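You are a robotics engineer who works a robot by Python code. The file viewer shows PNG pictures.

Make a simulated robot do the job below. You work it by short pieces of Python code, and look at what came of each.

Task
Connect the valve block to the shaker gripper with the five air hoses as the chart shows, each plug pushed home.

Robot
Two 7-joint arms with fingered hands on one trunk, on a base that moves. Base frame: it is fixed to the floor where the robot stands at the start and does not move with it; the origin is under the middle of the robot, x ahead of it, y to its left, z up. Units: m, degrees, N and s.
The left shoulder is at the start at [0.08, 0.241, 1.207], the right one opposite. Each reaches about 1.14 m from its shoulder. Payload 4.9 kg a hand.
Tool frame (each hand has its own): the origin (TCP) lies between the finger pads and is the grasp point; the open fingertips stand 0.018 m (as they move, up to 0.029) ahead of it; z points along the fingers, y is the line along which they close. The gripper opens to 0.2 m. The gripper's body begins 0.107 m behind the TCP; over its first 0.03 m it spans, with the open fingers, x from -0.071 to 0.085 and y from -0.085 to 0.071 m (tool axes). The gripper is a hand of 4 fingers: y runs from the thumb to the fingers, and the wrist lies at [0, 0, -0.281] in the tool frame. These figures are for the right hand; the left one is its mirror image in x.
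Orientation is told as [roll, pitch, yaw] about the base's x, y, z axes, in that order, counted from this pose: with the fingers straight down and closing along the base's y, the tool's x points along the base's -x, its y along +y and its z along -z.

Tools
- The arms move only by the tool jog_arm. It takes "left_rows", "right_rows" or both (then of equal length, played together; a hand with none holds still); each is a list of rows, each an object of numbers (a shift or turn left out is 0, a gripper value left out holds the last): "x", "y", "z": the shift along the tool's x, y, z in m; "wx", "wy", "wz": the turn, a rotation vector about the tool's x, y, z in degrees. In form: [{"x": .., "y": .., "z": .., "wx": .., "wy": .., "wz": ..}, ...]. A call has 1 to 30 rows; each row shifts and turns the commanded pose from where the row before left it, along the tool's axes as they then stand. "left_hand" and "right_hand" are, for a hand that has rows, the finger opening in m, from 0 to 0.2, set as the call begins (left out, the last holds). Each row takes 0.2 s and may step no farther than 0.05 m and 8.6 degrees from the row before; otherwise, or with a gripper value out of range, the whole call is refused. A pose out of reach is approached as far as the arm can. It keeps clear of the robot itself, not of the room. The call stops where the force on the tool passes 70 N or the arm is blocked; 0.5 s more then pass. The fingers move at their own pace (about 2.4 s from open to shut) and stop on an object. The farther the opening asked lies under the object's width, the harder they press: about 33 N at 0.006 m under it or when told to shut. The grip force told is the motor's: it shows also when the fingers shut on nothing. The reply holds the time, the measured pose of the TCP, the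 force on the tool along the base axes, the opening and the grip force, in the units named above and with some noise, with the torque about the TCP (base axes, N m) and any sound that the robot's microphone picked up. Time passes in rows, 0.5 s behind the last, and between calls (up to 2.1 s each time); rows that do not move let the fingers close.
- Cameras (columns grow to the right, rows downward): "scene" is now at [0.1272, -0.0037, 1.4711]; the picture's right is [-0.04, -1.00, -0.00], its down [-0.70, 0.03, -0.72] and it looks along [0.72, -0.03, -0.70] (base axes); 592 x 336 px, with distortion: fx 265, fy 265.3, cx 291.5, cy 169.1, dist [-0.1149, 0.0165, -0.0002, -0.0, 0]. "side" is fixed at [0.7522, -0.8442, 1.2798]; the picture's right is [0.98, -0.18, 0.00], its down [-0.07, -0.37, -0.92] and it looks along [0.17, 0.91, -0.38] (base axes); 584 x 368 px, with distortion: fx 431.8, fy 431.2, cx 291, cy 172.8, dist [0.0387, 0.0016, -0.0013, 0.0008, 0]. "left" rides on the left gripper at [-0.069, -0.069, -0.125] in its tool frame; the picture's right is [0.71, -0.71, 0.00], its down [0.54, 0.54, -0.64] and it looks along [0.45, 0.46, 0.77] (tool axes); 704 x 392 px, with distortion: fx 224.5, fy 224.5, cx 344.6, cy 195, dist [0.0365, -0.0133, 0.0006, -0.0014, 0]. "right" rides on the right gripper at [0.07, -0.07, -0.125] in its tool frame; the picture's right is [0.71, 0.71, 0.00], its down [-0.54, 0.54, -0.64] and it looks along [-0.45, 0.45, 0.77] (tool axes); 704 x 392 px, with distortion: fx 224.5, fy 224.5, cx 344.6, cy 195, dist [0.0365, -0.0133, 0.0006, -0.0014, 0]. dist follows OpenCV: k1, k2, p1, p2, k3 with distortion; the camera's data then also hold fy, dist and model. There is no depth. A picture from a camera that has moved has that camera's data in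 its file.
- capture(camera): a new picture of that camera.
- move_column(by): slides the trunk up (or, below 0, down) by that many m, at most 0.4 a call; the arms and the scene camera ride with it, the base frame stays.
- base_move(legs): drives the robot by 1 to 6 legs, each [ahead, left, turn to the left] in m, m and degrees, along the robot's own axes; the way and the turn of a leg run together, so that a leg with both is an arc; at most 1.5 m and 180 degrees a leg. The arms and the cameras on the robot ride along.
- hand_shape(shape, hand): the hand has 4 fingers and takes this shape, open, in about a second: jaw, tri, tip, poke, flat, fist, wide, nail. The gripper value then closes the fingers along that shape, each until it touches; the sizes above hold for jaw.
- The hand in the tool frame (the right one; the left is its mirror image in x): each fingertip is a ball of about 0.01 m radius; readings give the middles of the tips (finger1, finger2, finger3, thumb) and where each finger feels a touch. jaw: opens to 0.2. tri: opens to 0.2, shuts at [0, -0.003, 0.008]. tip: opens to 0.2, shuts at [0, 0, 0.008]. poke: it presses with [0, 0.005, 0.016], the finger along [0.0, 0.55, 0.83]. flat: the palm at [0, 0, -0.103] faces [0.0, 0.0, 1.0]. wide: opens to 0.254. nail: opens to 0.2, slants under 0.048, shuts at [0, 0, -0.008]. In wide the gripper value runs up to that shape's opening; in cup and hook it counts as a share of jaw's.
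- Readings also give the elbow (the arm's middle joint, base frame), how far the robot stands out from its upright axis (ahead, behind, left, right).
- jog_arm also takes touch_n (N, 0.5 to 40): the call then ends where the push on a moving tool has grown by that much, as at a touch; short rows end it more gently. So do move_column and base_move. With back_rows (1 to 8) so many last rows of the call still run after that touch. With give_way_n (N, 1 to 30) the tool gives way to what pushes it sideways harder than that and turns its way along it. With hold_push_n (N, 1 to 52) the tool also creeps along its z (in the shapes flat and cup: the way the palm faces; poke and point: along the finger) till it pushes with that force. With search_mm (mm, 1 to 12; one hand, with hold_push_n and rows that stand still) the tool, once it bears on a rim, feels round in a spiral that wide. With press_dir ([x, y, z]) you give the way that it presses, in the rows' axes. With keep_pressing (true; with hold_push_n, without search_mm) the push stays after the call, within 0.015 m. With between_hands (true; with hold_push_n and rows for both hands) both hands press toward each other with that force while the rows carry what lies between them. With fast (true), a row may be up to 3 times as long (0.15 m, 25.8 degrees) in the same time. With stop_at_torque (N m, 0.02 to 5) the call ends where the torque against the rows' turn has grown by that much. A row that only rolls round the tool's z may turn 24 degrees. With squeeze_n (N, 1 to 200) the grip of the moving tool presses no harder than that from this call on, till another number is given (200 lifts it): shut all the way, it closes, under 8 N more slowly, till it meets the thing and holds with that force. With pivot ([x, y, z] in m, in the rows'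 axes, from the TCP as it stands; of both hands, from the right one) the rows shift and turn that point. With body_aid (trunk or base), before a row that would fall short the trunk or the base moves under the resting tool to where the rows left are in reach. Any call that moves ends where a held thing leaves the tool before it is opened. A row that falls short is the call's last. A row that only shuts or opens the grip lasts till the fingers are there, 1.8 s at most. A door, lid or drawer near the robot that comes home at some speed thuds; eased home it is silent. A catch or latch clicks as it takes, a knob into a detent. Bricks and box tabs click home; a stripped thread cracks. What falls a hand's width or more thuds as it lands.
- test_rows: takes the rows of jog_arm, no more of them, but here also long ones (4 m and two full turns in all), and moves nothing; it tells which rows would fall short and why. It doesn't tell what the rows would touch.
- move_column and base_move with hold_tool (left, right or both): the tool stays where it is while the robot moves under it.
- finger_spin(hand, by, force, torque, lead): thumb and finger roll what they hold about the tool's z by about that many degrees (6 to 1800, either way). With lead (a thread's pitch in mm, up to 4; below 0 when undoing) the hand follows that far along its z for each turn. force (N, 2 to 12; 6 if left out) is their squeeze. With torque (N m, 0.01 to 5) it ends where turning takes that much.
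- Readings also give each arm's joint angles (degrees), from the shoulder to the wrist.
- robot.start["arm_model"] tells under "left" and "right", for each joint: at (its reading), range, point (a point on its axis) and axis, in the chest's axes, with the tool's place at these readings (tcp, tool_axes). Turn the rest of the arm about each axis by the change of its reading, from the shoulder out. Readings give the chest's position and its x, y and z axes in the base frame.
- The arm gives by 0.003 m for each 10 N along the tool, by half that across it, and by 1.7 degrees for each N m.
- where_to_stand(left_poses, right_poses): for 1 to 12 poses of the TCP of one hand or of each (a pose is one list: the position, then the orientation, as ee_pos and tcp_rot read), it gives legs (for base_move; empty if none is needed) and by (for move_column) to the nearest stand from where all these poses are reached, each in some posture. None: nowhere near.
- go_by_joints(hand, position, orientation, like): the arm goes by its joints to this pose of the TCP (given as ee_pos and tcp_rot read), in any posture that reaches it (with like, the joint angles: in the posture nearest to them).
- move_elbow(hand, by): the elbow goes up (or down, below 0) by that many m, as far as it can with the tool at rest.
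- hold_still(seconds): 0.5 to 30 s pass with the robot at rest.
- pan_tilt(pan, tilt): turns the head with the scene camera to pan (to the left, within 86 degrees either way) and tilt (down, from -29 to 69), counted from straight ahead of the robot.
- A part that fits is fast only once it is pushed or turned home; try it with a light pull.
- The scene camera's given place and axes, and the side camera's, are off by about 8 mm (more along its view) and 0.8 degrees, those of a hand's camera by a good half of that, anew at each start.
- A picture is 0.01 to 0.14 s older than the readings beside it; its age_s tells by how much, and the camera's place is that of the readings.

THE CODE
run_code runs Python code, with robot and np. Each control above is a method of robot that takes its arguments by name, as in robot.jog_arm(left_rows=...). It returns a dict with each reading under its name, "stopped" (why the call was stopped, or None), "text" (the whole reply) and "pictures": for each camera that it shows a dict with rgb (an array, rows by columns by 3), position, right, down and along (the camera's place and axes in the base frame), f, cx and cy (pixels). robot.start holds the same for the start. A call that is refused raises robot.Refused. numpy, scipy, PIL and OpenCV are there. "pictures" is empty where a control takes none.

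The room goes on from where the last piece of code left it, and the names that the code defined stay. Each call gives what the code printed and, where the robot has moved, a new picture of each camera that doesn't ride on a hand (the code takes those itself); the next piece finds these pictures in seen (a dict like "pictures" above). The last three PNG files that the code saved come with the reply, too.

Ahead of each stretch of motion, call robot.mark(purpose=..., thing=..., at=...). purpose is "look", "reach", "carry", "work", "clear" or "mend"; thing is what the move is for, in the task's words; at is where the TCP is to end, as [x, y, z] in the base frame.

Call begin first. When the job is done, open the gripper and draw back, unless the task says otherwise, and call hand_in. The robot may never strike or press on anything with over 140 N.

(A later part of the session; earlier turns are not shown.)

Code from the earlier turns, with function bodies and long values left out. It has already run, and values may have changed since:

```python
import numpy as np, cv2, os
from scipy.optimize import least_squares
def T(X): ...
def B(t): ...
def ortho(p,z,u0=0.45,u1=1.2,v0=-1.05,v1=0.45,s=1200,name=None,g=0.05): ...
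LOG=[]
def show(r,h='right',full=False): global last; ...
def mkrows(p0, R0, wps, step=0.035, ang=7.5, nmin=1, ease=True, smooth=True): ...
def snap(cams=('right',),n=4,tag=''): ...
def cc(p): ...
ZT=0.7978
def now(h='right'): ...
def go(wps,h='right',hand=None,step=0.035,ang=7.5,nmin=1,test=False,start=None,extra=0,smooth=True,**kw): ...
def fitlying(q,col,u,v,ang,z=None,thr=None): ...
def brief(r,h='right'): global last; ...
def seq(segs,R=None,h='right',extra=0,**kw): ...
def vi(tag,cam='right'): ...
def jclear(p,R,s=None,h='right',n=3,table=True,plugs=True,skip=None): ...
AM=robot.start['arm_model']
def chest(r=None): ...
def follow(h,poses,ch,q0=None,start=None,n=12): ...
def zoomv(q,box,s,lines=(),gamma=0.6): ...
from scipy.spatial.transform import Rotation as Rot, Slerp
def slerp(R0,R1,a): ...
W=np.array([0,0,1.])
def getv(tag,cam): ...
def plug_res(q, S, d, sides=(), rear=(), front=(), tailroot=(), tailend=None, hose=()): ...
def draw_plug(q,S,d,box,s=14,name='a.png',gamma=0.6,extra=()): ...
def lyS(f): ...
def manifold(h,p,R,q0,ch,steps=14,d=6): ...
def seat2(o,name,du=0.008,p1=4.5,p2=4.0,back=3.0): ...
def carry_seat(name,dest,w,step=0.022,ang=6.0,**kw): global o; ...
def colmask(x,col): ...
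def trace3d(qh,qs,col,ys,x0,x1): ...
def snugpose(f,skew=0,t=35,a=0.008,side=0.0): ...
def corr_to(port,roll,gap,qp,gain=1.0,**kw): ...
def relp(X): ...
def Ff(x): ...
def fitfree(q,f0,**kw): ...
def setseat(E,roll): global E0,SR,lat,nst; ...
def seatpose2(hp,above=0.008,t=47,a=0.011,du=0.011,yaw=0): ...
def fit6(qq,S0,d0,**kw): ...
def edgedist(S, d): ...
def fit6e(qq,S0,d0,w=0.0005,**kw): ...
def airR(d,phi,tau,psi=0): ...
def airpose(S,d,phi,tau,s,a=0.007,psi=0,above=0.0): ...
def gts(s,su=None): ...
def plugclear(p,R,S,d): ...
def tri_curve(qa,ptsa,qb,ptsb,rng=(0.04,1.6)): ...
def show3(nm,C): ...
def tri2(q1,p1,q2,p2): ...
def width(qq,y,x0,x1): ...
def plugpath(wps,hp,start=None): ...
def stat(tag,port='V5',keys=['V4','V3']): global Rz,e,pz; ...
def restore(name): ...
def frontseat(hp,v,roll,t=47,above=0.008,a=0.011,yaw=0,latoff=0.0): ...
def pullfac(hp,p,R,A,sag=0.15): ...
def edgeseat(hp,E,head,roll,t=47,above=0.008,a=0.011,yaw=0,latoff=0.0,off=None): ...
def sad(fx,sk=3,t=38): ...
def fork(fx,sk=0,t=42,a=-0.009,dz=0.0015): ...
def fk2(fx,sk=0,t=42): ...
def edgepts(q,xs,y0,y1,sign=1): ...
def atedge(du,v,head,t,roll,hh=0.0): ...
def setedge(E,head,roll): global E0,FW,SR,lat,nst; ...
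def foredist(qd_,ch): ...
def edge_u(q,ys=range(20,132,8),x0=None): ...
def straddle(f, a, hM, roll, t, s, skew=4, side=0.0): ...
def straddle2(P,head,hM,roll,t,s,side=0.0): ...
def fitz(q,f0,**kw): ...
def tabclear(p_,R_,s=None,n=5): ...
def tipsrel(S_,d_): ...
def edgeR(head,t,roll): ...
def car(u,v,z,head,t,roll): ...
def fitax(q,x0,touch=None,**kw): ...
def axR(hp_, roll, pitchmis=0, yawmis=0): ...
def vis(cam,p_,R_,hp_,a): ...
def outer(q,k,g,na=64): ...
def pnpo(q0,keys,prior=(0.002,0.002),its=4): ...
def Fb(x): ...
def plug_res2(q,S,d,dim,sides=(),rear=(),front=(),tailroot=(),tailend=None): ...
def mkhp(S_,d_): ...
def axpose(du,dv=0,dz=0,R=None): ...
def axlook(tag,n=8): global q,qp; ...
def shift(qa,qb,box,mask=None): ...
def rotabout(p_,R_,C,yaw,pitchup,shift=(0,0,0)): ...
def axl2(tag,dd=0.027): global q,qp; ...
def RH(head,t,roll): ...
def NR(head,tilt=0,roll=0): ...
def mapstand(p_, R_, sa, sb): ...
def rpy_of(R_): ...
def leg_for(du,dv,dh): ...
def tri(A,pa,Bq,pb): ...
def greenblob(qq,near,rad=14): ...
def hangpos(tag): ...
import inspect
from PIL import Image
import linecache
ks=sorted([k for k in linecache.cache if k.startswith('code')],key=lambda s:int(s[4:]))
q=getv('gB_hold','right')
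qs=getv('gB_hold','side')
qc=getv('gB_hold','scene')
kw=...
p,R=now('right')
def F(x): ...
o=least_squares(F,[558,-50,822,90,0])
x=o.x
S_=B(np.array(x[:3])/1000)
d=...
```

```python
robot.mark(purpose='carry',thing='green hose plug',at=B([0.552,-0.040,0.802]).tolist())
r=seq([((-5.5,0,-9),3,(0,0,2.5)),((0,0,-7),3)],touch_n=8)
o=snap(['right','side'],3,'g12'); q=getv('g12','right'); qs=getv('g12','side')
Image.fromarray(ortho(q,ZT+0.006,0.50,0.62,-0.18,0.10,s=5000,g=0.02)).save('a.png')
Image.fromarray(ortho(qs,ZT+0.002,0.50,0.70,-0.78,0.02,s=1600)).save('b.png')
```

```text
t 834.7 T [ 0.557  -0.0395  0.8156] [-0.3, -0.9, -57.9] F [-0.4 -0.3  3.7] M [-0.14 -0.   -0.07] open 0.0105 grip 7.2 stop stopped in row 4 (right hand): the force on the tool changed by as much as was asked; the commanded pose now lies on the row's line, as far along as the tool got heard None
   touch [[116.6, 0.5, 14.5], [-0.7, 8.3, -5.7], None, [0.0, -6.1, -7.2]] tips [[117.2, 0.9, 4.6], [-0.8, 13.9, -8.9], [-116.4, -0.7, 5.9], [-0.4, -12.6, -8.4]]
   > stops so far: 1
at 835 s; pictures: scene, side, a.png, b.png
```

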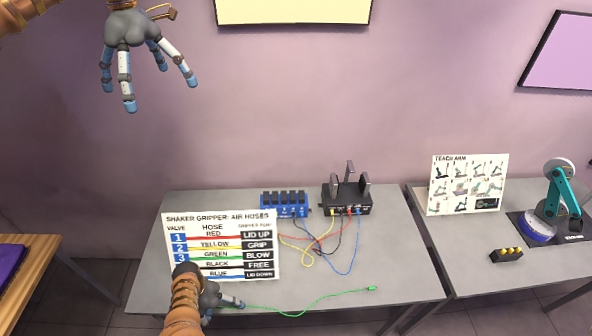

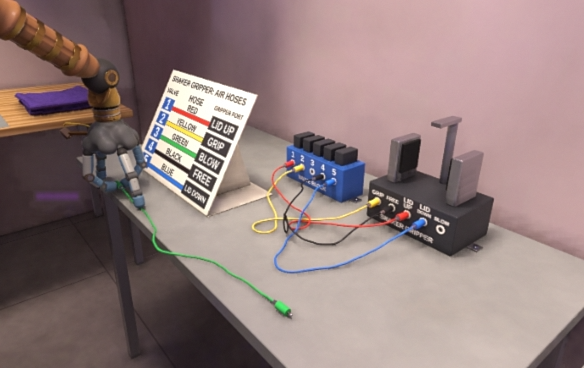

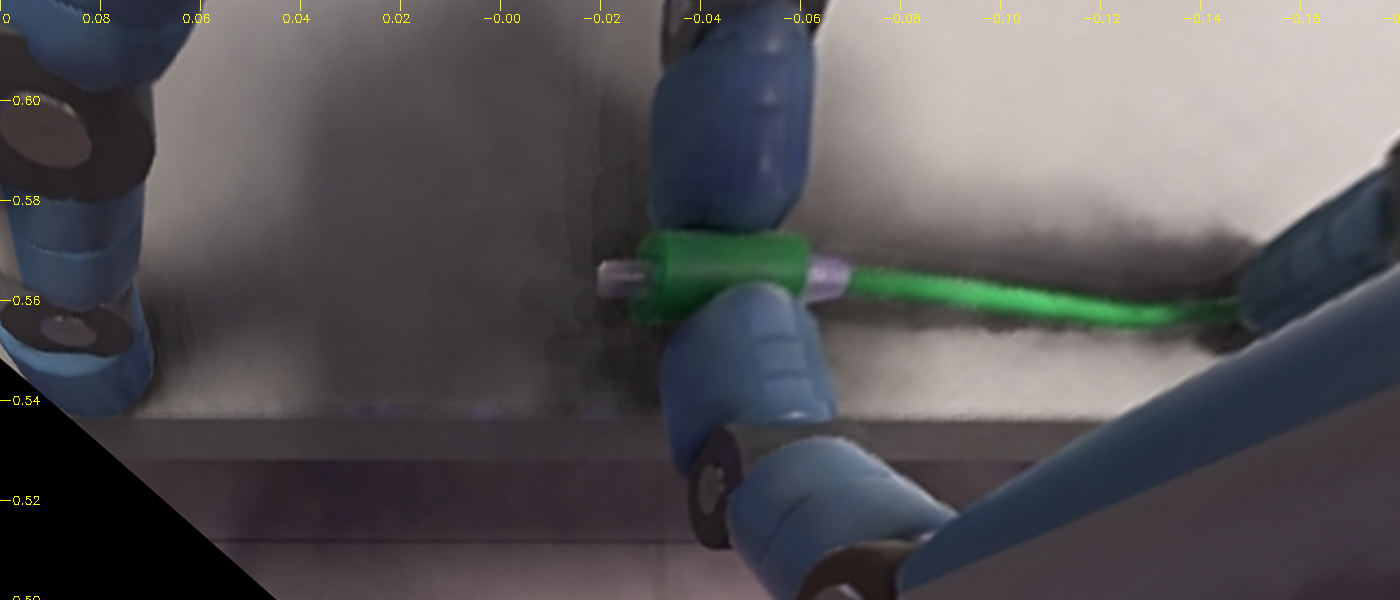

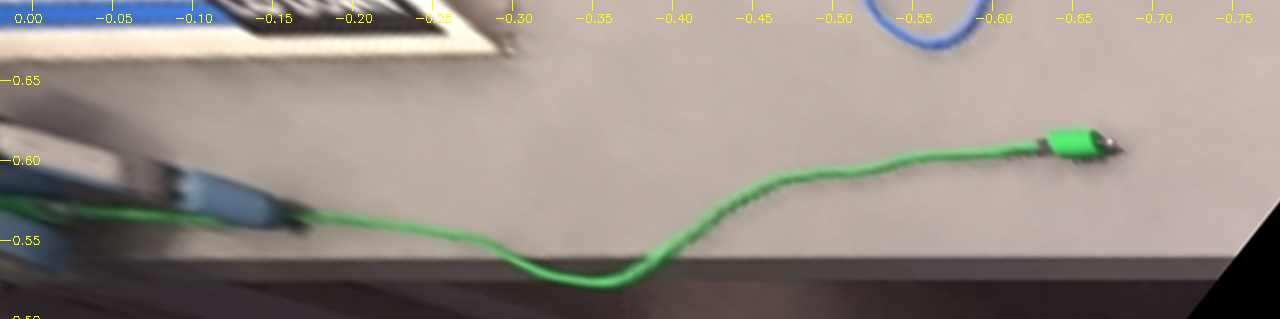

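```python
for r_ in LOG[-22:]:
    try:
        print(r_['time_s'],r_['right_shape'],np.round(T(r_['right_ee_pos']),4),r_['right_tcp_rot'],np.round(T(r_['right_force']),1),r_['right_opening'],np.round(np.array(r_['right_fingertips'])*1000).astype(int).tolist(),(r_['stopped'] or '')[:30])
    except Exception as e: print('x',e)
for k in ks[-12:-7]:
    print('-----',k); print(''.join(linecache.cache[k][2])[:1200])
```

```text
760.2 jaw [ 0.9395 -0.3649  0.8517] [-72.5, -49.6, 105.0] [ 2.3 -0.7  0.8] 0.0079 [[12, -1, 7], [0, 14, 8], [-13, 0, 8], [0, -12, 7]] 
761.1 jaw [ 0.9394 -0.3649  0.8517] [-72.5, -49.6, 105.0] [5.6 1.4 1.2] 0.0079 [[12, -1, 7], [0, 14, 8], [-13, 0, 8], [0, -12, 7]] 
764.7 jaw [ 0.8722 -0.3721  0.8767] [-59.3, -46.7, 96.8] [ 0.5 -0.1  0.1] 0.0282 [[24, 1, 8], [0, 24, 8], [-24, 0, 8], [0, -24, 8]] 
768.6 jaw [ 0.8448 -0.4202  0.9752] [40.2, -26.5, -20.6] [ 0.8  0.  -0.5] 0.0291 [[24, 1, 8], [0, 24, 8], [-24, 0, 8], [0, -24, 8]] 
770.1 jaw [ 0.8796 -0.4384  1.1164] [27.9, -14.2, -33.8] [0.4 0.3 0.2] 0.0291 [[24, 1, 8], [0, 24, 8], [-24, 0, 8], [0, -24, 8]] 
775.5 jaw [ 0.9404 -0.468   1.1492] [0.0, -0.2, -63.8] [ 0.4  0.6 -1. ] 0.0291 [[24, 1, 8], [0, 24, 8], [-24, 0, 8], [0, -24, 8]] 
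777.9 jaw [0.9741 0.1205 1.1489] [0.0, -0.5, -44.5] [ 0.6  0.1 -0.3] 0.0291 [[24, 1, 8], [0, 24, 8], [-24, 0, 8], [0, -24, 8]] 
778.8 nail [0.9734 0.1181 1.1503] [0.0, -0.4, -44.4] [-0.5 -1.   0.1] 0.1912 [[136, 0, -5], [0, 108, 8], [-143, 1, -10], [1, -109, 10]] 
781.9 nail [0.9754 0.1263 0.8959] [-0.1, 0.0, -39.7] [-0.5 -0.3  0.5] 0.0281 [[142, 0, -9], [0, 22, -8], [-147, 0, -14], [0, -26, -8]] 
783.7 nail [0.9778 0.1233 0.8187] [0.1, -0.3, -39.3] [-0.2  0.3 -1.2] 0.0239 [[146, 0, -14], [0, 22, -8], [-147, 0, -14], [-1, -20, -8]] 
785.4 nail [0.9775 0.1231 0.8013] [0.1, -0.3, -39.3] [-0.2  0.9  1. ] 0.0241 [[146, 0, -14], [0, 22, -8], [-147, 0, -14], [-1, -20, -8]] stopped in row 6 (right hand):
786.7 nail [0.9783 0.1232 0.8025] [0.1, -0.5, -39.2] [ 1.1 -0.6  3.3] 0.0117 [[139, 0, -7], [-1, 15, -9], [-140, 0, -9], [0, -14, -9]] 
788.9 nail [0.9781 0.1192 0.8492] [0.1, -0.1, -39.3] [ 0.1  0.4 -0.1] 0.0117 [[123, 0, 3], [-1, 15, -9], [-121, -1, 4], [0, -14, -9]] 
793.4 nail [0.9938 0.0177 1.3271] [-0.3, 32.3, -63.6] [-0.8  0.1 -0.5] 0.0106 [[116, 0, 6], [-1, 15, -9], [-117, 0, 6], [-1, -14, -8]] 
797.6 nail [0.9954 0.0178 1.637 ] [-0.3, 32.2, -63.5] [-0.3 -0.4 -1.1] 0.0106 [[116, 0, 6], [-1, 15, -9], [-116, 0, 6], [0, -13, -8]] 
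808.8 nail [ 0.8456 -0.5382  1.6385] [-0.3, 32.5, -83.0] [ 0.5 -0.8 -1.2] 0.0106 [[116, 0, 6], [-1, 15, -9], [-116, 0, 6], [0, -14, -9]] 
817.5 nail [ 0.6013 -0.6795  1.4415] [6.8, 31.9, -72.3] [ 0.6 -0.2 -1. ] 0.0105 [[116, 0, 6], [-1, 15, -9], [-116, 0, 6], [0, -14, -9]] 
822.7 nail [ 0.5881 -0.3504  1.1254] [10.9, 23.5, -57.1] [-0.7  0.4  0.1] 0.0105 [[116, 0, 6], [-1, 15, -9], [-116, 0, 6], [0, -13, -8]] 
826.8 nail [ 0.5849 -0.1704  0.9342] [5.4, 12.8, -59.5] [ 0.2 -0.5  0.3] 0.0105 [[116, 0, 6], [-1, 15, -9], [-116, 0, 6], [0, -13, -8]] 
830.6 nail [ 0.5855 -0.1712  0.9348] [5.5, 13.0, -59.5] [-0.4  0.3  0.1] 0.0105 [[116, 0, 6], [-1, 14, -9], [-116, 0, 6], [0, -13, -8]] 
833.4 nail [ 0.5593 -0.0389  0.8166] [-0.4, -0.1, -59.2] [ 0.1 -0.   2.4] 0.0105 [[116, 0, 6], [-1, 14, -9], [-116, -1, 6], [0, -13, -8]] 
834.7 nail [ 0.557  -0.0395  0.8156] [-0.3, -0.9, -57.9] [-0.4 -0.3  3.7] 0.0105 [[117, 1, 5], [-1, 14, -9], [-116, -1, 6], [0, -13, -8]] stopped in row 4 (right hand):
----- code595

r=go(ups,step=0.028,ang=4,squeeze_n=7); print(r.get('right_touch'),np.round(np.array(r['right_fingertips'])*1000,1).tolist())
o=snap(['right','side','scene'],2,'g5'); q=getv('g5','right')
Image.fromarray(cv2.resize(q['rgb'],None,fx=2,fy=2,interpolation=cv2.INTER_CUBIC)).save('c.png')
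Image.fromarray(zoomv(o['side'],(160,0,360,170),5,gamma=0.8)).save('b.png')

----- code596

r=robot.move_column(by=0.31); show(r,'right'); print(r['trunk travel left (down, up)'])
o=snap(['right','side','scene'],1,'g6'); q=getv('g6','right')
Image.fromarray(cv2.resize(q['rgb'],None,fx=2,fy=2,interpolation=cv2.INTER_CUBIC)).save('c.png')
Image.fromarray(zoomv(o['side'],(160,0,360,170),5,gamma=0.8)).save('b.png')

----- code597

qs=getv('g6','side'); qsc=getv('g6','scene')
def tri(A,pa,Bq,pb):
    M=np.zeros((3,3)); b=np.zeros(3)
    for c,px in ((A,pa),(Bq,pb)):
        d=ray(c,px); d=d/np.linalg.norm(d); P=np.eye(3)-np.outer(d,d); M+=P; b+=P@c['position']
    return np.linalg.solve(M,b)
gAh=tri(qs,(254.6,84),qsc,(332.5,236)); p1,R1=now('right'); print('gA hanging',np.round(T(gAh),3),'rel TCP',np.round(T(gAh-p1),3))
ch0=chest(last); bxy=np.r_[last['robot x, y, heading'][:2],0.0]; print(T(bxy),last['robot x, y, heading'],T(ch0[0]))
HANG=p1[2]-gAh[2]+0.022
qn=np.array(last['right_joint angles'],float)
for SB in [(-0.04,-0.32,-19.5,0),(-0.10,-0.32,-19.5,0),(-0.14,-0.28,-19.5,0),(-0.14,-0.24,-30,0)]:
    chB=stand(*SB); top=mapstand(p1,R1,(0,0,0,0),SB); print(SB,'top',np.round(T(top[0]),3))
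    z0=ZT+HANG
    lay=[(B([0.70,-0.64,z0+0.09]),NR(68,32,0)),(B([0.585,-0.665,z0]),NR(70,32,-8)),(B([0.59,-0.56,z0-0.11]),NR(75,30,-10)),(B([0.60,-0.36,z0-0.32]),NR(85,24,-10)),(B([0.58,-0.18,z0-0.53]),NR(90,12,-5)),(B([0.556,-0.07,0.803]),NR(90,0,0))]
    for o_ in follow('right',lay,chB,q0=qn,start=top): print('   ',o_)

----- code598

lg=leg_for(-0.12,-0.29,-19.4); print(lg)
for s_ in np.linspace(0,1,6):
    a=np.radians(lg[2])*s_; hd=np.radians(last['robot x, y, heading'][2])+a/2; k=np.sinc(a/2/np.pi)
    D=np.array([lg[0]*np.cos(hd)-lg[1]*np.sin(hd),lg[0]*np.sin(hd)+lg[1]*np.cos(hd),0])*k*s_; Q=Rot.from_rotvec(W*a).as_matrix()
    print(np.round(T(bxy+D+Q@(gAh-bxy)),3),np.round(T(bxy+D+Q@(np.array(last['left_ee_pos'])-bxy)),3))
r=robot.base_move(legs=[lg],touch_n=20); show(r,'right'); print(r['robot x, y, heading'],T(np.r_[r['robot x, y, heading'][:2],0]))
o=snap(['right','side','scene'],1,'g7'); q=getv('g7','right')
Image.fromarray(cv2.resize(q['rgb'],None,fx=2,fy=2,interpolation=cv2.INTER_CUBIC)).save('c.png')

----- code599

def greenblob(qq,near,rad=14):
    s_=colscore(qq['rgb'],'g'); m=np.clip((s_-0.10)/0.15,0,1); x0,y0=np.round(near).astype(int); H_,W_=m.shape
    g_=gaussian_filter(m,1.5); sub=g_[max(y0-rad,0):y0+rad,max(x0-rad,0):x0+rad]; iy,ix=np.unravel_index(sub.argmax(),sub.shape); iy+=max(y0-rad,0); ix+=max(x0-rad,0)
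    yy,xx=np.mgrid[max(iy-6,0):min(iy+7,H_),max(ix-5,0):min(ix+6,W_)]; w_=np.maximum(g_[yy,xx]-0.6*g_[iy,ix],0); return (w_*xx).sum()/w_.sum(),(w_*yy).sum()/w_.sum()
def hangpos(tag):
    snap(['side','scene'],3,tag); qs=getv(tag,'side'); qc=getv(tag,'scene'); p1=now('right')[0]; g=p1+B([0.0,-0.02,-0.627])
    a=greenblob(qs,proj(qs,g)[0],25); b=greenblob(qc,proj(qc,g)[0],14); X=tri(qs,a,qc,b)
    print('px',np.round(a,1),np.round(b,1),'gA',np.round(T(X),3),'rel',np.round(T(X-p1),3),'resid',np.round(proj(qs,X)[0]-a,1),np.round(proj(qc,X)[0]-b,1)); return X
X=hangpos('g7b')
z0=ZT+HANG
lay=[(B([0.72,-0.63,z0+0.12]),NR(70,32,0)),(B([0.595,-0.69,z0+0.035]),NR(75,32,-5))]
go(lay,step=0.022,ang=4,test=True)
at 835 s; pictures: none, as the robot has not moved
```

```python
r=seq([((0,0,0),4)],right_hand=0.008,squeeze_n=8)
```

```text
t 836.5 T [ 0.558  -0.0372  0.8162] [-0.3, -0.7, -58.0] F [ 0.3 -0.2  1.7] M [-0.05  0.01 -0.07] open 0.0106 grip 7.5 stop None heard None
   touch [[116.0, -0.3, 14.7], [0.3, 5.9, -7.1], None, [0.0, -6.6, -6.5]] tips [[116.7, -0.1, 5.6], [-0.8, 13.9, -8.9], [-116.4, -0.7, 5.9], [-0.4, -12.6, -8.4]]
   > stops so far: 1
at 837 s; pictures: scene, side
```

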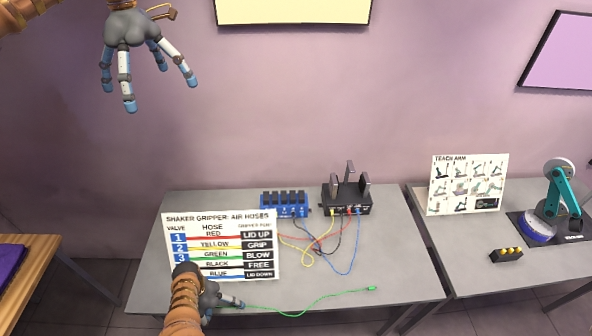

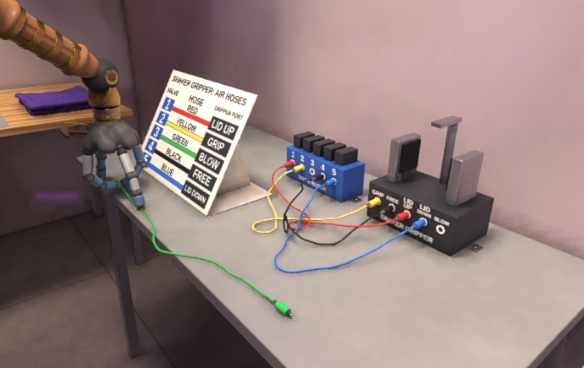

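```python
r=seq([((0,0,0),2),((0,0,-13),5)],right_hand=0.018,touch_n=6)
o=snap(['right','side'],3,'g13'); q=getv('g13','right'); qs=getv('g13','side')
Image.fromarray(ortho(q,ZT+0.006,0.50,0.62,-0.18,0.10,s=5000,g=0.02)).save('a.png')
Image.fromarray(ortho(qs,ZT+0.002,0.50,0.70,-0.78,0.02,s=1600)).save('b.png')
```

```text
t 838.6 T [ 0.5565 -0.0393  0.8018] [-0.3, -0.8, -57.8] F [0.6 0.9 2.4] M [ 0.02  0.04 -0.01] open 0.0195 grip 0.0 stop None heard None
   touch [None, [0.2, 19.8, 1.2], None, [6.1, -12.1, 0.7]] tips [[146.3, -0.5, -12.7], [-0.1, 18.6, -8.2], [-145.1, 0.0, -12.6], [-0.5, -18.9, -8.5]]
   > stops so far: 1
at 839 s; pictures: scene, side, a.png, b.png
```

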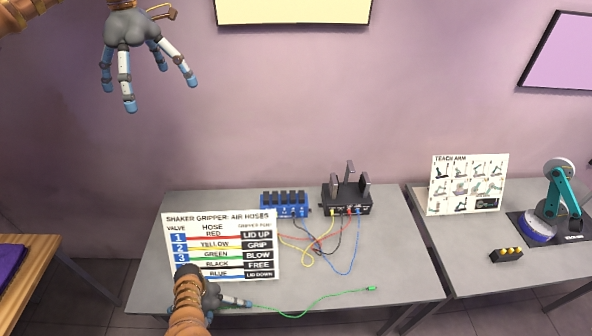

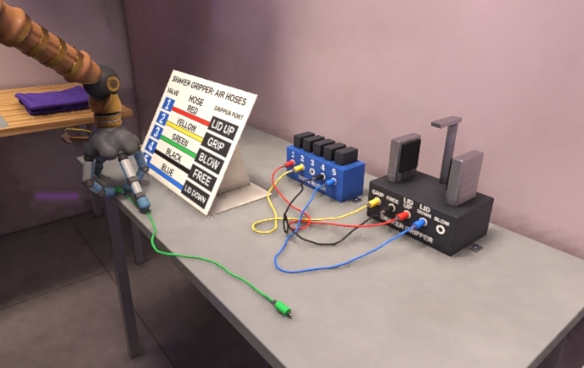

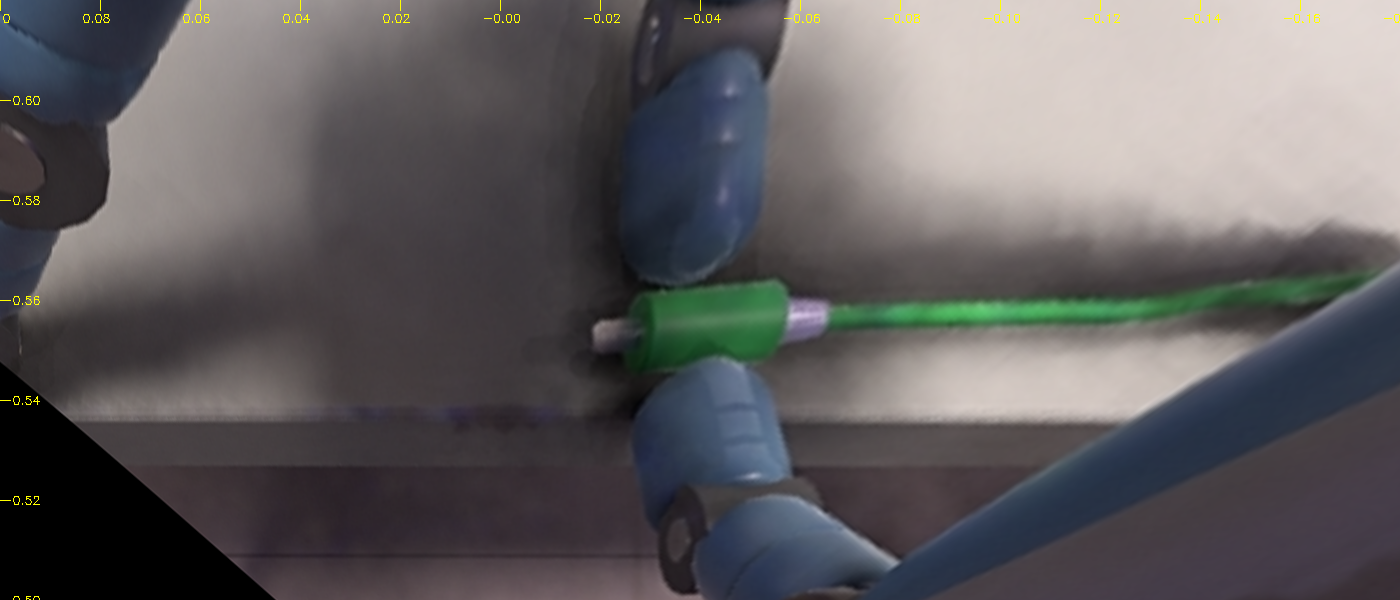

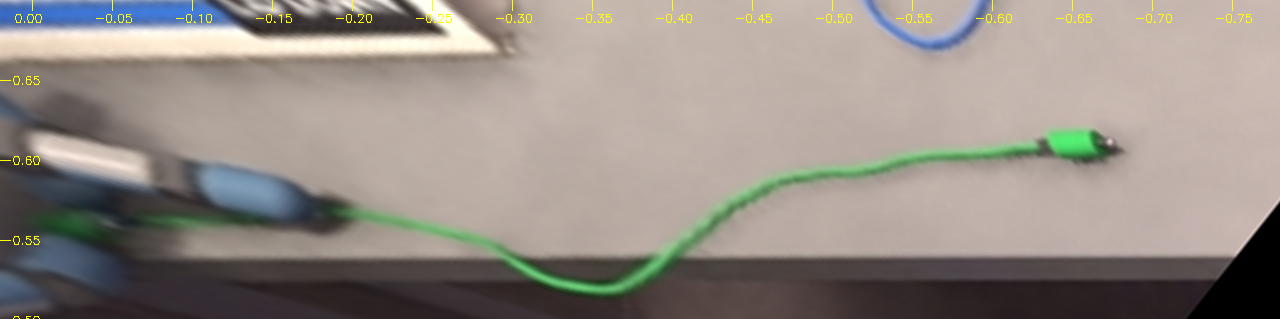

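```python
robot.mark(purpose='carry',thing='green hose plug',at=B([0.548,-0.039,0.803]).tolist())
r=seq([((0,0,1.5),1),((-8,0,0),4)],touch_n=6)
o=snap(['right','side'],3,'g14'); q=getv('g14','right'); qs=getv('g14','side')
f=fitlying(q,'g',0.549,-0.041,95); print(np.round(f,4))
Image.fromarray(ortho(q,ZT+0.006,0.50,0.62,-0.18,0.10,s=5000,g=0.02)).save('a.png')
Image.fromarray(ortho(qs,ZT+0.002,0.50,0.70,-0.78,0.02,s=1600)).save('b.png')
```

```text
t 840.0 T [ 0.5492 -0.0393  0.8026] [-0.2, -0.8, -57.9] F [ 0.5  0.7 -0.2] M [ 0.04  0.   -0.01] open 0.0183 grip 0.0 stop None heard None
   touch [] tips [[146.3, -0.5, -12.7], [-0.1, 18.6, -8.2], [-145.1, 0.0, -12.6], [-0.5, -18.9, -8.5]]
   > stops so far: 1
[ 0.5509 -0.0402 95.1949]
at 840 s; pictures: scene, side, a.png, b.png
```

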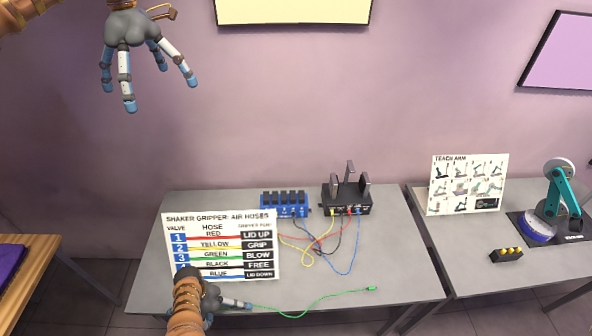

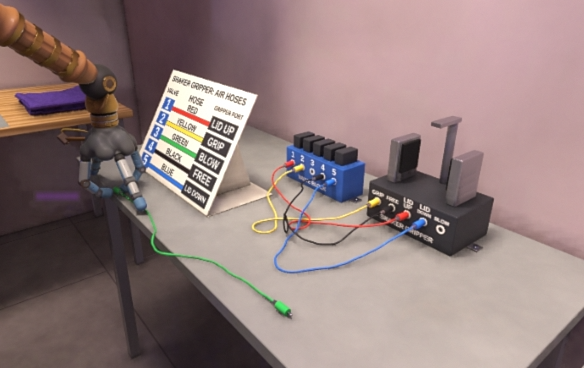

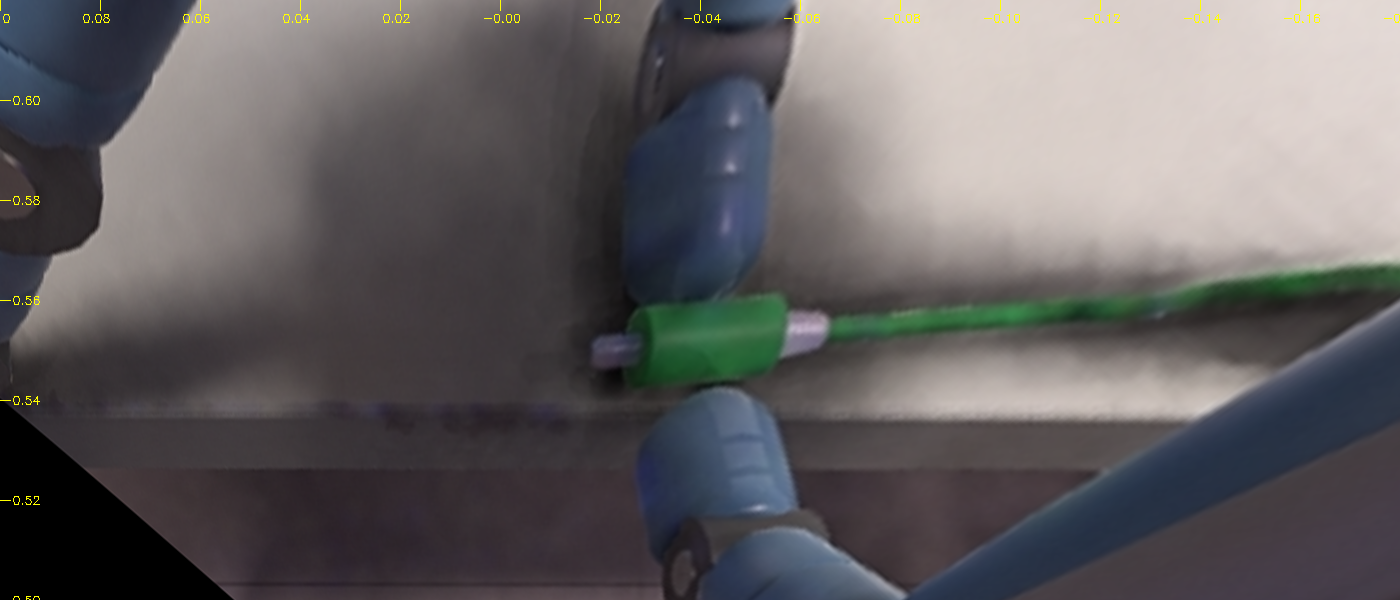

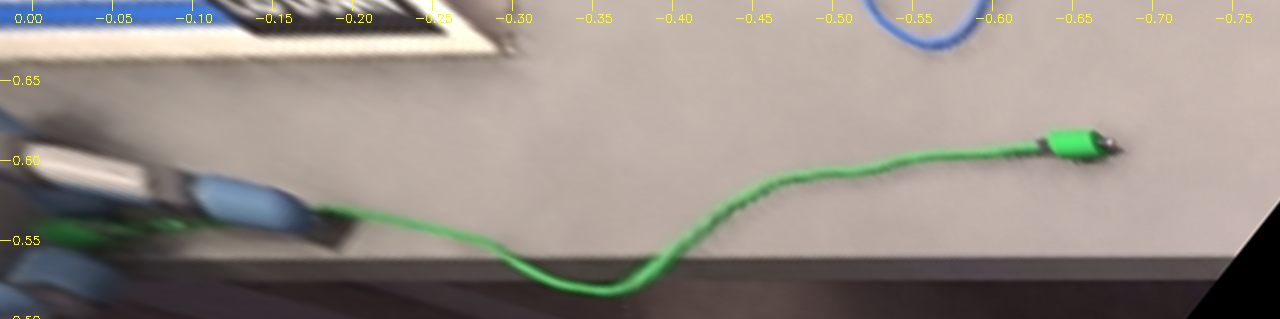

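```python
UE=0.539
ch=chest(last); print(T(ch[0]))
Pg=B([0.553,-0.047,ZT+0.0066])
pg,Rg=straddle2(Pg,92,0.003,-22,49,0.026); print('grasp',np.round(T(pg),4),rpy_of(Rg))
pn,Rn=now('right')
H1=(pn+W*0.05,Rn)
# hover, halfway turned
for t_,ro in [(0,0),(25,-15),(49,-22)]:
    Rh=RH(92,t_,ro); ph=B([0.51,-0.075,ZT+0.14])
    o_=follow('right',[H1,(ph,Rh)],ch); print(t_,o_[-1])
    for m_ in manifold('right',ph,Rh,o_[-1][2],ch,steps=12,d=18)[::2]: print('    ',m_)
```

```text
[ 0.0919 -0.3204  1.5785]
grasp [ 0.5455 -0.0431  0.8227] [ 20.7051 -49.4367  75.9108]
0 (np.float64(0.0), 6, [-101, 63, 107, 84, -63, -72, -129], [(289, 'chart', 'fore'), (293, 'gusset-0.2', 'fore')], array([ 0.13, -0.17,  1.36]))
     (14, [-26, 23, -40, 84, 15, -101, -70], [0.34, -0.45, 1.18])
     (13, [-45, 19, -13, 84, 5, -102, -79], [0.29, -0.42, 1.17])
     (13, [-65, 19, 14, 84, -4, -102, -86], [0.25, -0.4, 1.17])
     (14, [-84, 23, 41, 84, -15, -101, -94], [0.21, -0.36, 1.18])
     (9, [-98, 32, 66, 84, -29, -97, -105], [0.17, -0.31, 1.21])
     (4, [-103, 46, 88, 84, -46, -87, -118], [0.13, -0.24, 1.27])
     (6, [-101, 63, 107, 84, -63, -72, -129], [0.13, -0.17, 1.36])
     (15, [-92, 78, 125, 84, -80, -54, -135], [0.18, -0.13, 1.47])
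     (3, [-81, 90, 144, 84, -98, -37, -135], [0.26, -0.12, 1.55])
     (-13, [-69, 96, 160, 84, -122, -23, -126], [0.34, -0.15, 1.59])
     (-24, [-61, 98, 171, 84, -148, -17, -108], [0.39, -0.17, 1.6])
     (-32, [-56, 99, 179, 84, -175, -15, -86], [0.42, -0.19, 1.61])
     (-39, [-50, 99, 186, 84, -202, -16, -64], [0.45, -0.21, 1.6])
25 (np.float64(0.1), 1, [-106, 68, 125, 102, -25, -59, -167], [(326, 'chart', 'fore'), (330, 'gusset-0.2', 'fore')], array([ 0.09, -0.16,  1.39]))
     (41, [-65, 1, 13, 102, 5, -74, -88], [0.2, -0.52, 1.13])
     (17, [-90, 1, 39, 102, 5, -74, -89], [0.19, -0.52, 1.13])
     (-8, [-115, 3, 65, 102, 4, -74, -91], [0.18, -0.51, 1.13])
     (-24, [-131, 9, 87, 102, 1, -75, -98], [0.15, -0.48, 1.14])
     (-20, [-127, 29, 101, 102, -9, -73, -121], [0.07, -0.37, 1.18])
     (-10, [-117, 49, 113, 102, -18, -68, -144], [0.05, -0.25, 1.28])
     (1, [-106, 68, 125, 102, -25, -59, -167], [0.09, -0.16, 1.39])
     (-19, [-92, 83, 140, 102, -27, -50, -191], [0.18, -0.12, 1.49])
     (-44, [-76, 92, 155, 102, -24, -41, -216], [0.29, -0.13, 1.56])
     (-70, [-61, 97, 171, 102, -16, -35, -242], [0.39, -0.17, 1.59])
     (-97, [-47, 98, 185, 102, -5, -32, -269], [0.47, -0.23, 1.6])
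     (-125, [-34, 95, 199, 102, 7, -32, -297], [0.53, -0.3, 1.58])
     (-152, [-20, 88, 213, 102, 18, -36, -324], [0.58, -0.38, 1.53])
49 (np.float64(71.6), 1, [-106, 50, 126, 100, 13, -76, -171], [(263, 'chart', 'fore'), (267, 'gusset-0.2', 'fore')], array([ 0.11, -0.24,  1.27]))
     (-153, [-260, 10, 210, 101, 32, -46, -108], [0.18, -0.6, 1.13])
     (-126, [-233, 8, 188, 101, 32, -48, -113], [0.16, -0.58, 1.13])
     (-99, [-206, 8, 164, 101, 32, -50, -118], [0.14, -0.56, 1.13])
     (-71, [-178, 11, 142, 101, 31, -53, -124], [0.12, -0.54, 1.13])
     (-45, [-152, 18, 125, 101, 30, -58, -134], [0.08, -0.48, 1.15])
     (-23, [-130, 33, 121, 101, 24, -67, -154], [0.05, -0.36, 1.19])
     (-5, [-112, 51, 127, 101, 14, -74, -176], [0.07, -0.24, 1.28])
     (-27, [-96, 66, 137, 101, 3, -78, -199], [0.15, -0.16, 1.37])
     (-49, [-79, 78, 151, 101, -9, -76, -221], [0.27, -0.14, 1.45])
     (-71, [-60, 86, 166, 101, -20, -71, -243], [0.4, -0.18, 1.51])
     (-93, [-40, 88, 184, 101, -27, -62, -265], [0.51, -0.27, 1.52])
     (-115, [-21, 84, 200, 101, -32, -52, -287], [0.57, -0.39, 1.49])
     (-139, [-3, 75, 214, 101, -30, -41, -311], [0.59, -0.51, 1.43])
at 840 s; pictures: none, as the robot has not moved
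```

```python
print(AM['right']['range'])
for dz in (0,-0.1):
  chz=(ch[0]+W*dz,ch[1])
  for ph,Rh in [(pn+W*0.06,Rn),(B([0.54,-0.04,ZT+0.12]),NR(85,15,-8))]:
    o_=follow('right',[H1,(ph,Rh)],chz); print(dz,np.round(T(ph),3),o_[-1])
    for m_ in manifold('right',ph,Rh,o_[-1][2],chz,steps=12,d=18)[:13:2]: print('    ',m_)
```

```text
[[-107.0, 107.0], [-66.0, 124.0], [-147.0, 147.0], [2.0, 147.0], [-164.0, 164.0], [-115.0, 115.0], [-172.0, 172.0]]
0 [ 0.548 -0.039  0.864] (np.float64(0.0), 21, [-86, 65, 115, 61, -78, -58, 12], [(218, 'chart', 'fore'), (222, 'gusset-0.2', 'fore')], array([ 0.23, -0.17,  1.37]))
     (28, [-31, 31, -41, 61, 20, -87, 62], [0.37, -0.4, 1.21])
     (26, [-46, 27, -13, 61, 6, -89, 54], [0.33, -0.38, 1.2])
     (27, [-63, 28, 15, 61, -7, -88, 46], [0.29, -0.35, 1.2])
     (29, [-78, 32, 43, 61, -21, -86, 37], [0.25, -0.31, 1.21])
     (20, [-87, 40, 69, 61, -38, -81, 27], [0.22, -0.26, 1.25])
     (17, [-90, 52, 93, 61, -57, -71, 18], [0.21, -0.21, 1.3])
     (21, [-86, 65, 115, 61, -78, -58, 12], [0.23, -0.17, 1.37])
0 [ 0.54  -0.04   0.918] (np.float64(0.0), 10, [-97, 72, 123, 86, -52, -51, -8], [(285, 'chart', 'fore'), (289, 'gusset-0.2', 'fore')], array([ 0.15, -0.14,  1.42]))
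     (32, [-38, 14, -20, 86, 5, -83, 62], [0.28, -0.46, 1.16])
     (32, [-60, 14, 8, 86, 0, -83, 56], [0.24, -0.44, 1.15])
     (25, [-82, 16, 35, 86, -6, -83, 50], [0.21, -0.41, 1.16])
     (8, [-99, 23, 62, 86, -14, -81, 40], [0.17, -0.37, 1.17])
     (0, [-107, 37, 86, 86, -27, -76, 25], [0.13, -0.29, 1.22])
     (2, [-105, 55, 105, 86, -40, -65, 8], [0.11, -0.2, 1.31])
     (10, [-97, 72, 123, 86, -52, -50, -8], [0.15, -0.14, 1.42])
-0.1 [ 0.548 -0.039  0.864] (np.float64(0.0), 16, [-91, 74, 114, 75, -79, -64, 6], [(218, 'chart', 'fore'), (222, 'gusset-0.2', 'fore')], array([ 0.2 , -0.14,  1.34]))
     (14, [-33, 30, -32, 75, 16, -101, 61], [0.36, -0.41, 1.11])
     (12, [-50, 27, -5, 75, 3, -103, 52], [0.32, -0.38, 1.1])
     (13, [-68, 28, 22, 75, -10, -102, 43], [0.27, -0.34, 1.1])
     (16, [-83, 34, 48, 75, -25, -99, 33], [0.23, -0.3, 1.12])
     (14, [-93, 44, 72, 75, -42, -92, 22], [0.19, -0.24, 1.17])
     (12, [-95, 59, 94, 75, -60, -80, 12], [0.17, -0.18, 1.24])
     (16, [-91, 74, 114, 75, -79, -64, 6], [0.2, -0.14, 1.34])
-0.1 [ 0.54  -0.04   0.918] (np.float64(0.0), 8, [-99, 80, 119, 97, -57, -56, -9], [(285, 'chart', 'fore'), (289, 'gusset-0.2', 'fore')], array([ 0.13, -0.12,  1.38]))
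     (19, [-41, 17, -16, 97, 5, -96, 62], [0.29, -0.44, 1.06])
     (19, [-62, 16, 11, 97, -1, -96, 56], [0.25, -0.42, 1.06])
     (19, [-84, 19, 38, 97, -8, -96, 48], [0.21, -0.39, 1.07])
     (6, [-101, 28, 63, 97, -18, -93, 37], [0.16, -0.34, 1.09])
     (-1, [-108, 43, 85, 97, -32, -86, 21], [0.11, -0.26, 1.15])
     (0, [-107, 62, 102, 97, -46, -73, 5], [0.09, -0.18, 1.26])
     (8, [-99, 80, 119, 97, -57, -56, -9], [0.13, -0.12, 1.38])
at 840 s; pictures: none, as the robot has not moved
```

```python
robot.mark(purpose='clear',thing='green hose plug',at=(pn+W*0.10).tolist())
r=go([(pn+B([0.001,0,0.02]),Rn),(pn+B([-0.004,0,0.10]),Rn)],hand=0.025,step=0.02)
o=snap(['right','side'],3,'g15'); q=getv('g15','right'); qs=getv('g15','side')
f=fitlying(q,'g',0.551,-0.041,95); print(np.round(f,4))
Image.fromarray(ortho(q,ZT+0.006,0.50,0.62,-0.18,0.10,s=5000,g=0.02)).save('a.png')
r=robot.move_elbow(hand='right',by=-0.25); show(r,'right'); print(r['trunk travel left (down, up)'])
```

```text
t 841.9 stop None | T [ 0.5445 -0.0378  0.9032] rpy [-0.3, -0.7, -57.9] F [0.8 0.2 0.1] M [ 0.01 -0.02  0.  ] open 0.0241 grip 0.0 q [-89.6, 69.3, 115.7, 69.3, -77.9, -59.8, 8.7] elb [ 0.21 -0.16  1.4 ] {"right joints allow a turn about the tool's z of": [160.0, -190.0], 'stops so far': 1}
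 settled [ 0.5427 -0.0394  0.9038] err [-1.6 -0.8  0.2] [-0.07 -0.04  0.03]
[ 0.5518 -0.0403 95.418 ]
t 845.8 stop None | T [ 0.5448 -0.0376  0.9033] rpy [-0.2, -0.8, -57.9] F [-0.   0.4  1. ] M [-0.03 -0.01  0.02] open 0.0241 grip 0.0 q [-58.7, 25.9, 6.6, 68.9, -3.3, -95.1, 48.8] elb [ 0.29 -0.37  1.19] {'right hand out of reach, approached as far as the arm can': 'row 1', 'stops so far': 1}
[-0.596, 0.244]
at 846 s; pictures: scene, side, a.png
```

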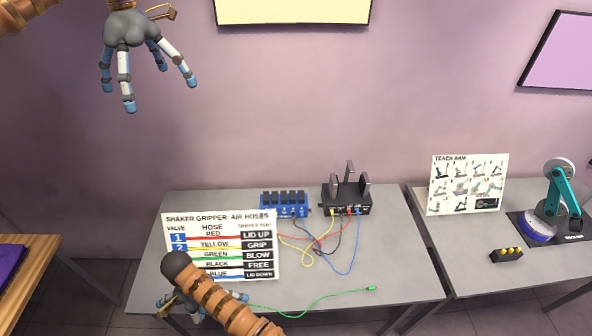

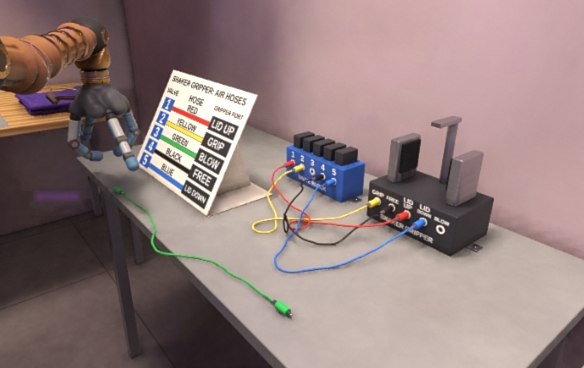

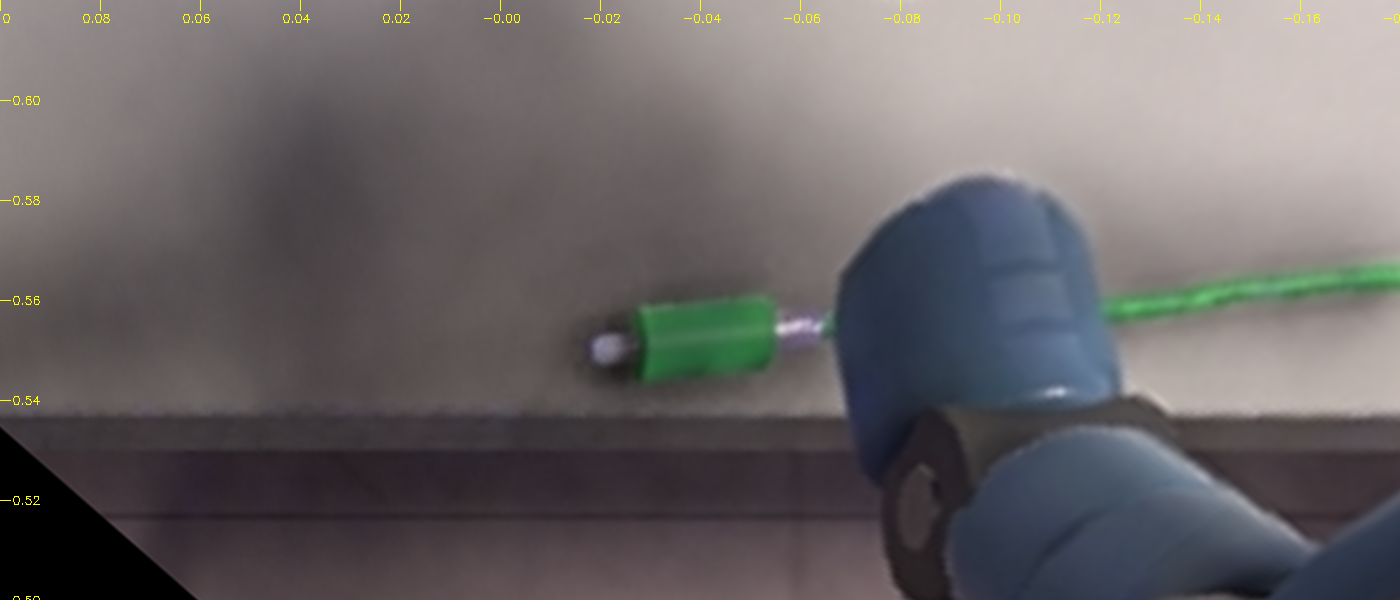

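```python
UE=0.539
fB=f; S0,d0=lyS(fB); Pg=S0+0.0065*d0-0.0004*W; print(T(Pg))
for uu in (T(Pg)[0],0.548,0.544,0.542):
  for ro,t_ in [(-6,38),(-10,42),(-14,45),(-18,47),(-22,49),(-26,49)]:
    P_=B([uu,T(Pg)[1],ZT+0.0066])
    for hM in np.arange(-0.002,0.02,0.0005):
        p_,R_=straddle2(P_,93,hM,ro,t_,0.028); c=tabclear(p_,R_,0.028*0.9,3)
        if c[0][1]>=0: break
    tips=T(np.array([[0.0235,0,0.0078],[0,-0.0235,0.0078]])@R_.T+p_)
    print('u %.4f'%uu,ro,t_,'min hM %.1f'%(hM*1000),c,'LL',np.round((tips[0]-T(P_))*1000,1),'LR',np.round((tips[1]-T(P_))*1000,1))
```

```text
[ 0.5524 -0.0468  0.8044]
u 0.5524 -6 38 min hM 7.0 [('LR2', 0.1), ('LL2', 2.2), ('LR1', 7.5)] LL [-17.2  -1.3   4.9] LR [15.8  0.4  8.4]
u 0.5524 -10 42 min hM 6.0 [('LR2', 0.4), ('LL2', 0.9), ('LR1', 7.2)] LL [-17.3  -1.3   2.7] LR [15.4  0.4  8.4]
u 0.5524 -14 45 min hM 5.0 [('LL2', -0.0), ('LR2', 0.8), ('LR1', 7.3)] LL [-17.2  -1.3   0.4] LR [15.   0.4  8.5]
u 0.5524 -18 47 min hM 7.0 [('LL2', -0.0), ('LR2', 4.3), ('LL1', 9.0)] LL [-17.8  -1.3   1.1] LR [13.8  0.3 11.4]
u 0.5524 -22 49 min hM 9.0 [('LL2', 0.1), ('LR2', 7.6), ('LL1', 8.9)] LL [-18.6  -1.3   1.7] LR [12.2  0.3 14.2]
u 0.5524 -26 49 min hM 10.5 [('LL2', 0.1), ('LL1', 8.9), ('LR2', 10.5)] LL [-19.3  -1.4   1.8] LR [10.5  0.2 16.3]
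u 0.5480 -6 38 min hM 7.0 [('LR2', 0.1), ('LL2', 6.3), ('LR1', 7.5)] LL [-17.2  -1.3   4.9] LR [15.8  0.4  8.4]
u 0.5480 -10 42 min hM 6.0 [('LR2', 0.4), ('LL2', 5.2), ('LR1', 7.2)] LL [-17.3  -1.3   2.7] LR [15.4  0.4  8.4]
u 0.5480 -14 45 min hM 4.5 [('LR2', 0.3), ('LL2', 4.3), ('LR1', 6.8)] LL [-17.1  -1.3  -0. ] LR [15.1  0.4  8. ]
u 0.5480 -18 47 min hM 2.5 [('LR2', -0.0), ('LL2', 3.0), ('LR1', 6.4)] LL [-16.4  -1.2  -3.2] LR [15.2  0.4  7.1]
u 0.5480 -22 49 min hM 1.0 [('LR2', 0.1), ('LL2', 1.5), ('LR1', 6.5)] LL [-15.6  -1.2  -5.7] LR [15.2  0.4  6.8]
u 0.5480 -26 49 min hM 0.5 [('LL2', 0.2), ('LR2', 1.5), ('LR1', 8.3)] LL [-14.9  -1.2  -7.2] LR [14.9  0.4  7.4]
u 0.5440 -6 38 min hM 7.0 [('LR2', 0.1), ('LR1', 7.5), ('LL2', 10.1)] LL [-17.2  -1.3   4.9] LR [15.8  0.4  8.4]
u 0.5440 -10 42 min hM 6.0 [('LR2', 0.4), ('LR1', 7.2), ('LL2', 9.2)] LL [-17.3  -1.3   2.7] LR [15.4  0.4  8.4]
u 0.5440 -14 45 min hM 4.5 [('LR2', 0.3), ('LR1', 6.8), ('LL2', 8.3)] LL [-17.1  -1.3  -0. ] LR [15.1  0.4  8. ]
u 0.5440 -18 47 min hM 2.5 [('LR2', -0.0), ('LR1', 6.4), ('LL2', 7.0)] LL [-16.4  -1.2  -3.2] LR [15.2  0.4  7.1]
u 0.5440 -22 49 min hM 1.0 [('LR2', 0.1), ('LL2', 5.5), ('LR1', 6.5)] LL [-15.6  -1.2  -5.7] LR [15.2  0.4  6.8]
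u 0.5440 -26 49 min hM -1.0 [('LR2', 0.1), ('LL2', 3.5), ('LR1', 7.0)] LL [-14.3  -1.1  -8.6] LR [15.6  0.4  6. ]
u 0.5420 -6 38 min hM 7.0 [('LR2', 0.1), ('LR1', 7.5), ('LL2', 12.1)] LL [-17.2  -1.3   4.9] LR [15.8  0.4  8.4]
u 0.5420 -10 42 min hM 6.0 [('LR2', 0.4), ('LR1', 7.2), ('LL2', 11.2)] LL [-17.3  -1.3   2.7] LR [15.4  0.4  8.4]
u 0.5420 -14 45 min hM 4.5 [('LR2', 0.3), ('LR1', 6.8), ('LL2', 10.3)] LL [-17.1  -1.3  -0. ] LR [15.1  0.4  8. ]
u 0.5420 -18 47 min hM 2.5 [('LR2', -0.0), ('LR1', 6.4), ('LL2', 9.0)] LL [-16.4  -1.2  -3.2] LR [15.2  0.4  7.1]
u 0.5420 -22 49 min hM 1.0 [('LR2', 0.1), ('LR1', 6.5), ('LL2', 7.5)] LL [-15.6  -1.2  -5.7] LR [15.2  0.4  6.8]
u 0.5420 -26 49 min hM -1.0 [('LR2', 0.1), ('LL2', 5.5), ('LR1', 7.0)] LL [-14.3  -1.1  -8.6] LR [15.6  0.4  6. ]
at 846 s; pictures: none, as the robot has not moved
```

```python
P0=Pg.copy()
wh=straddle2(P0+0.022*W,93,0.005,-14,45,0.028)
pn,Rn=now('right')
wmid=(B([0.535,-0.045,ZT+0.085]),slerp(Rn,wh[1],0.8))
print(follow('right',[wmid,wh],chest(last)))
# clearance with the fingers still closing
p_,R_=pn.copy(),Rn.copy(); rows=mkrows(pn,Rn,[wmid,wh],0.02,8)
for i,w_ in enumerate(rows):
    p_=p_+R_@np.array([w_['x'],w_['y'],w_['z']]); R_=R_@Rot.from_rotvec([w_['wx'],w_['wy'],w_['wz']],degrees=True).as_matrix()
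    s_=max(0.028,0.2-(i*0.2)*0.2/2.4*0.8)
    print(i,round(s_,3),tabclear(p_,R_,s_*0.72,1),jclear(p_,R_,s_*0.72,n=1,table=False))
go([wmid,wh],step=0.02,ang=8,test=True)
```

```text
[(np.float64(0.0), 22, [-47, 0, -3, 90, 11, -51, -67], [(260, 'table', 'fore'), (278, 'chart', 'fore')], array([ 0.19, -0.53,  1.13])), (np.float64(0.0), 55, [-43, 3, 0, 79, 36, -48, -117], [(196, 'table', 'fore'), (203, 'chart', 'fore')], array([ 0.21, -0.52,  1.14]))]
0 0.2 [('LL2', 87.2)] [(46.9, 'chart', 'UL2')]
1 0.187 [('UR2', 88.9)] [(53.4, 'chart', 'UL2')]
2 0.173 [('UR2', 89.5)] [(61.3, 'chart', 'UL2')]
3 0.16 [('UR2', 90.7)] [(70.6, 'chart', 'UL2')]
4 0.147 [('UR2', 92.4)] [(81.2, 'chart', 'UL2')]
5 0.133 [('LR2', 87.7)] [(81.5, 'chart', 'UR2')]
6 0.12 [('LR2', 75.2)] [(75.4, 'chart', 'UR2')]
7 0.107 [('LR2', 62.3)] [(71.5, 'chart', 'UR2')]
8 0.093 [('LR2', 51.9)] [(77.6, 'chart', 'UR2')]
9 0.08 [('LR2', 47.6)] [(85.4, 'chart', 'UR2')]
10 0.067 [('LR2', 48.2)] [(94.5, 'chart', 'UR2')]
11 0.053 [('LR2', 51.5)] [(104.1, 'chart', 'UR2')]
12 0.04 [('LR2', 55.4)] [(113.6, 'chart', 'UR2')]
13 0.028 [('LR2', 58.7)] [(121.6, 'chart', 'UR2')]
14 0.028 [('LR2', 56.3)] [(118.3, 'chart', 'LR2')]
15 0.028 [('LL2', 50.6)] [(109.6, 'chart', 'LR1')]
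16 0.028 [('LL2', 37.8)] [(97.8, 'chart', 'LR1')]
17 0.028 [('LL2', 23.3)] [(81.9, 'chart', 'LR0')]
18 0.028 [('LL2', 16.2)] [(74.4, 'chart', 'LR0')]
19 every row is in reach
right fingertips at the last pose, as now bent (base frame): [[0.472, 0.111, 0.76], [0.483, 0.219, 0.86], [0.538, 0.32, 0.951], [0.525, 0.219, 0.846]]
at 846 s; pictures: scene, side
```

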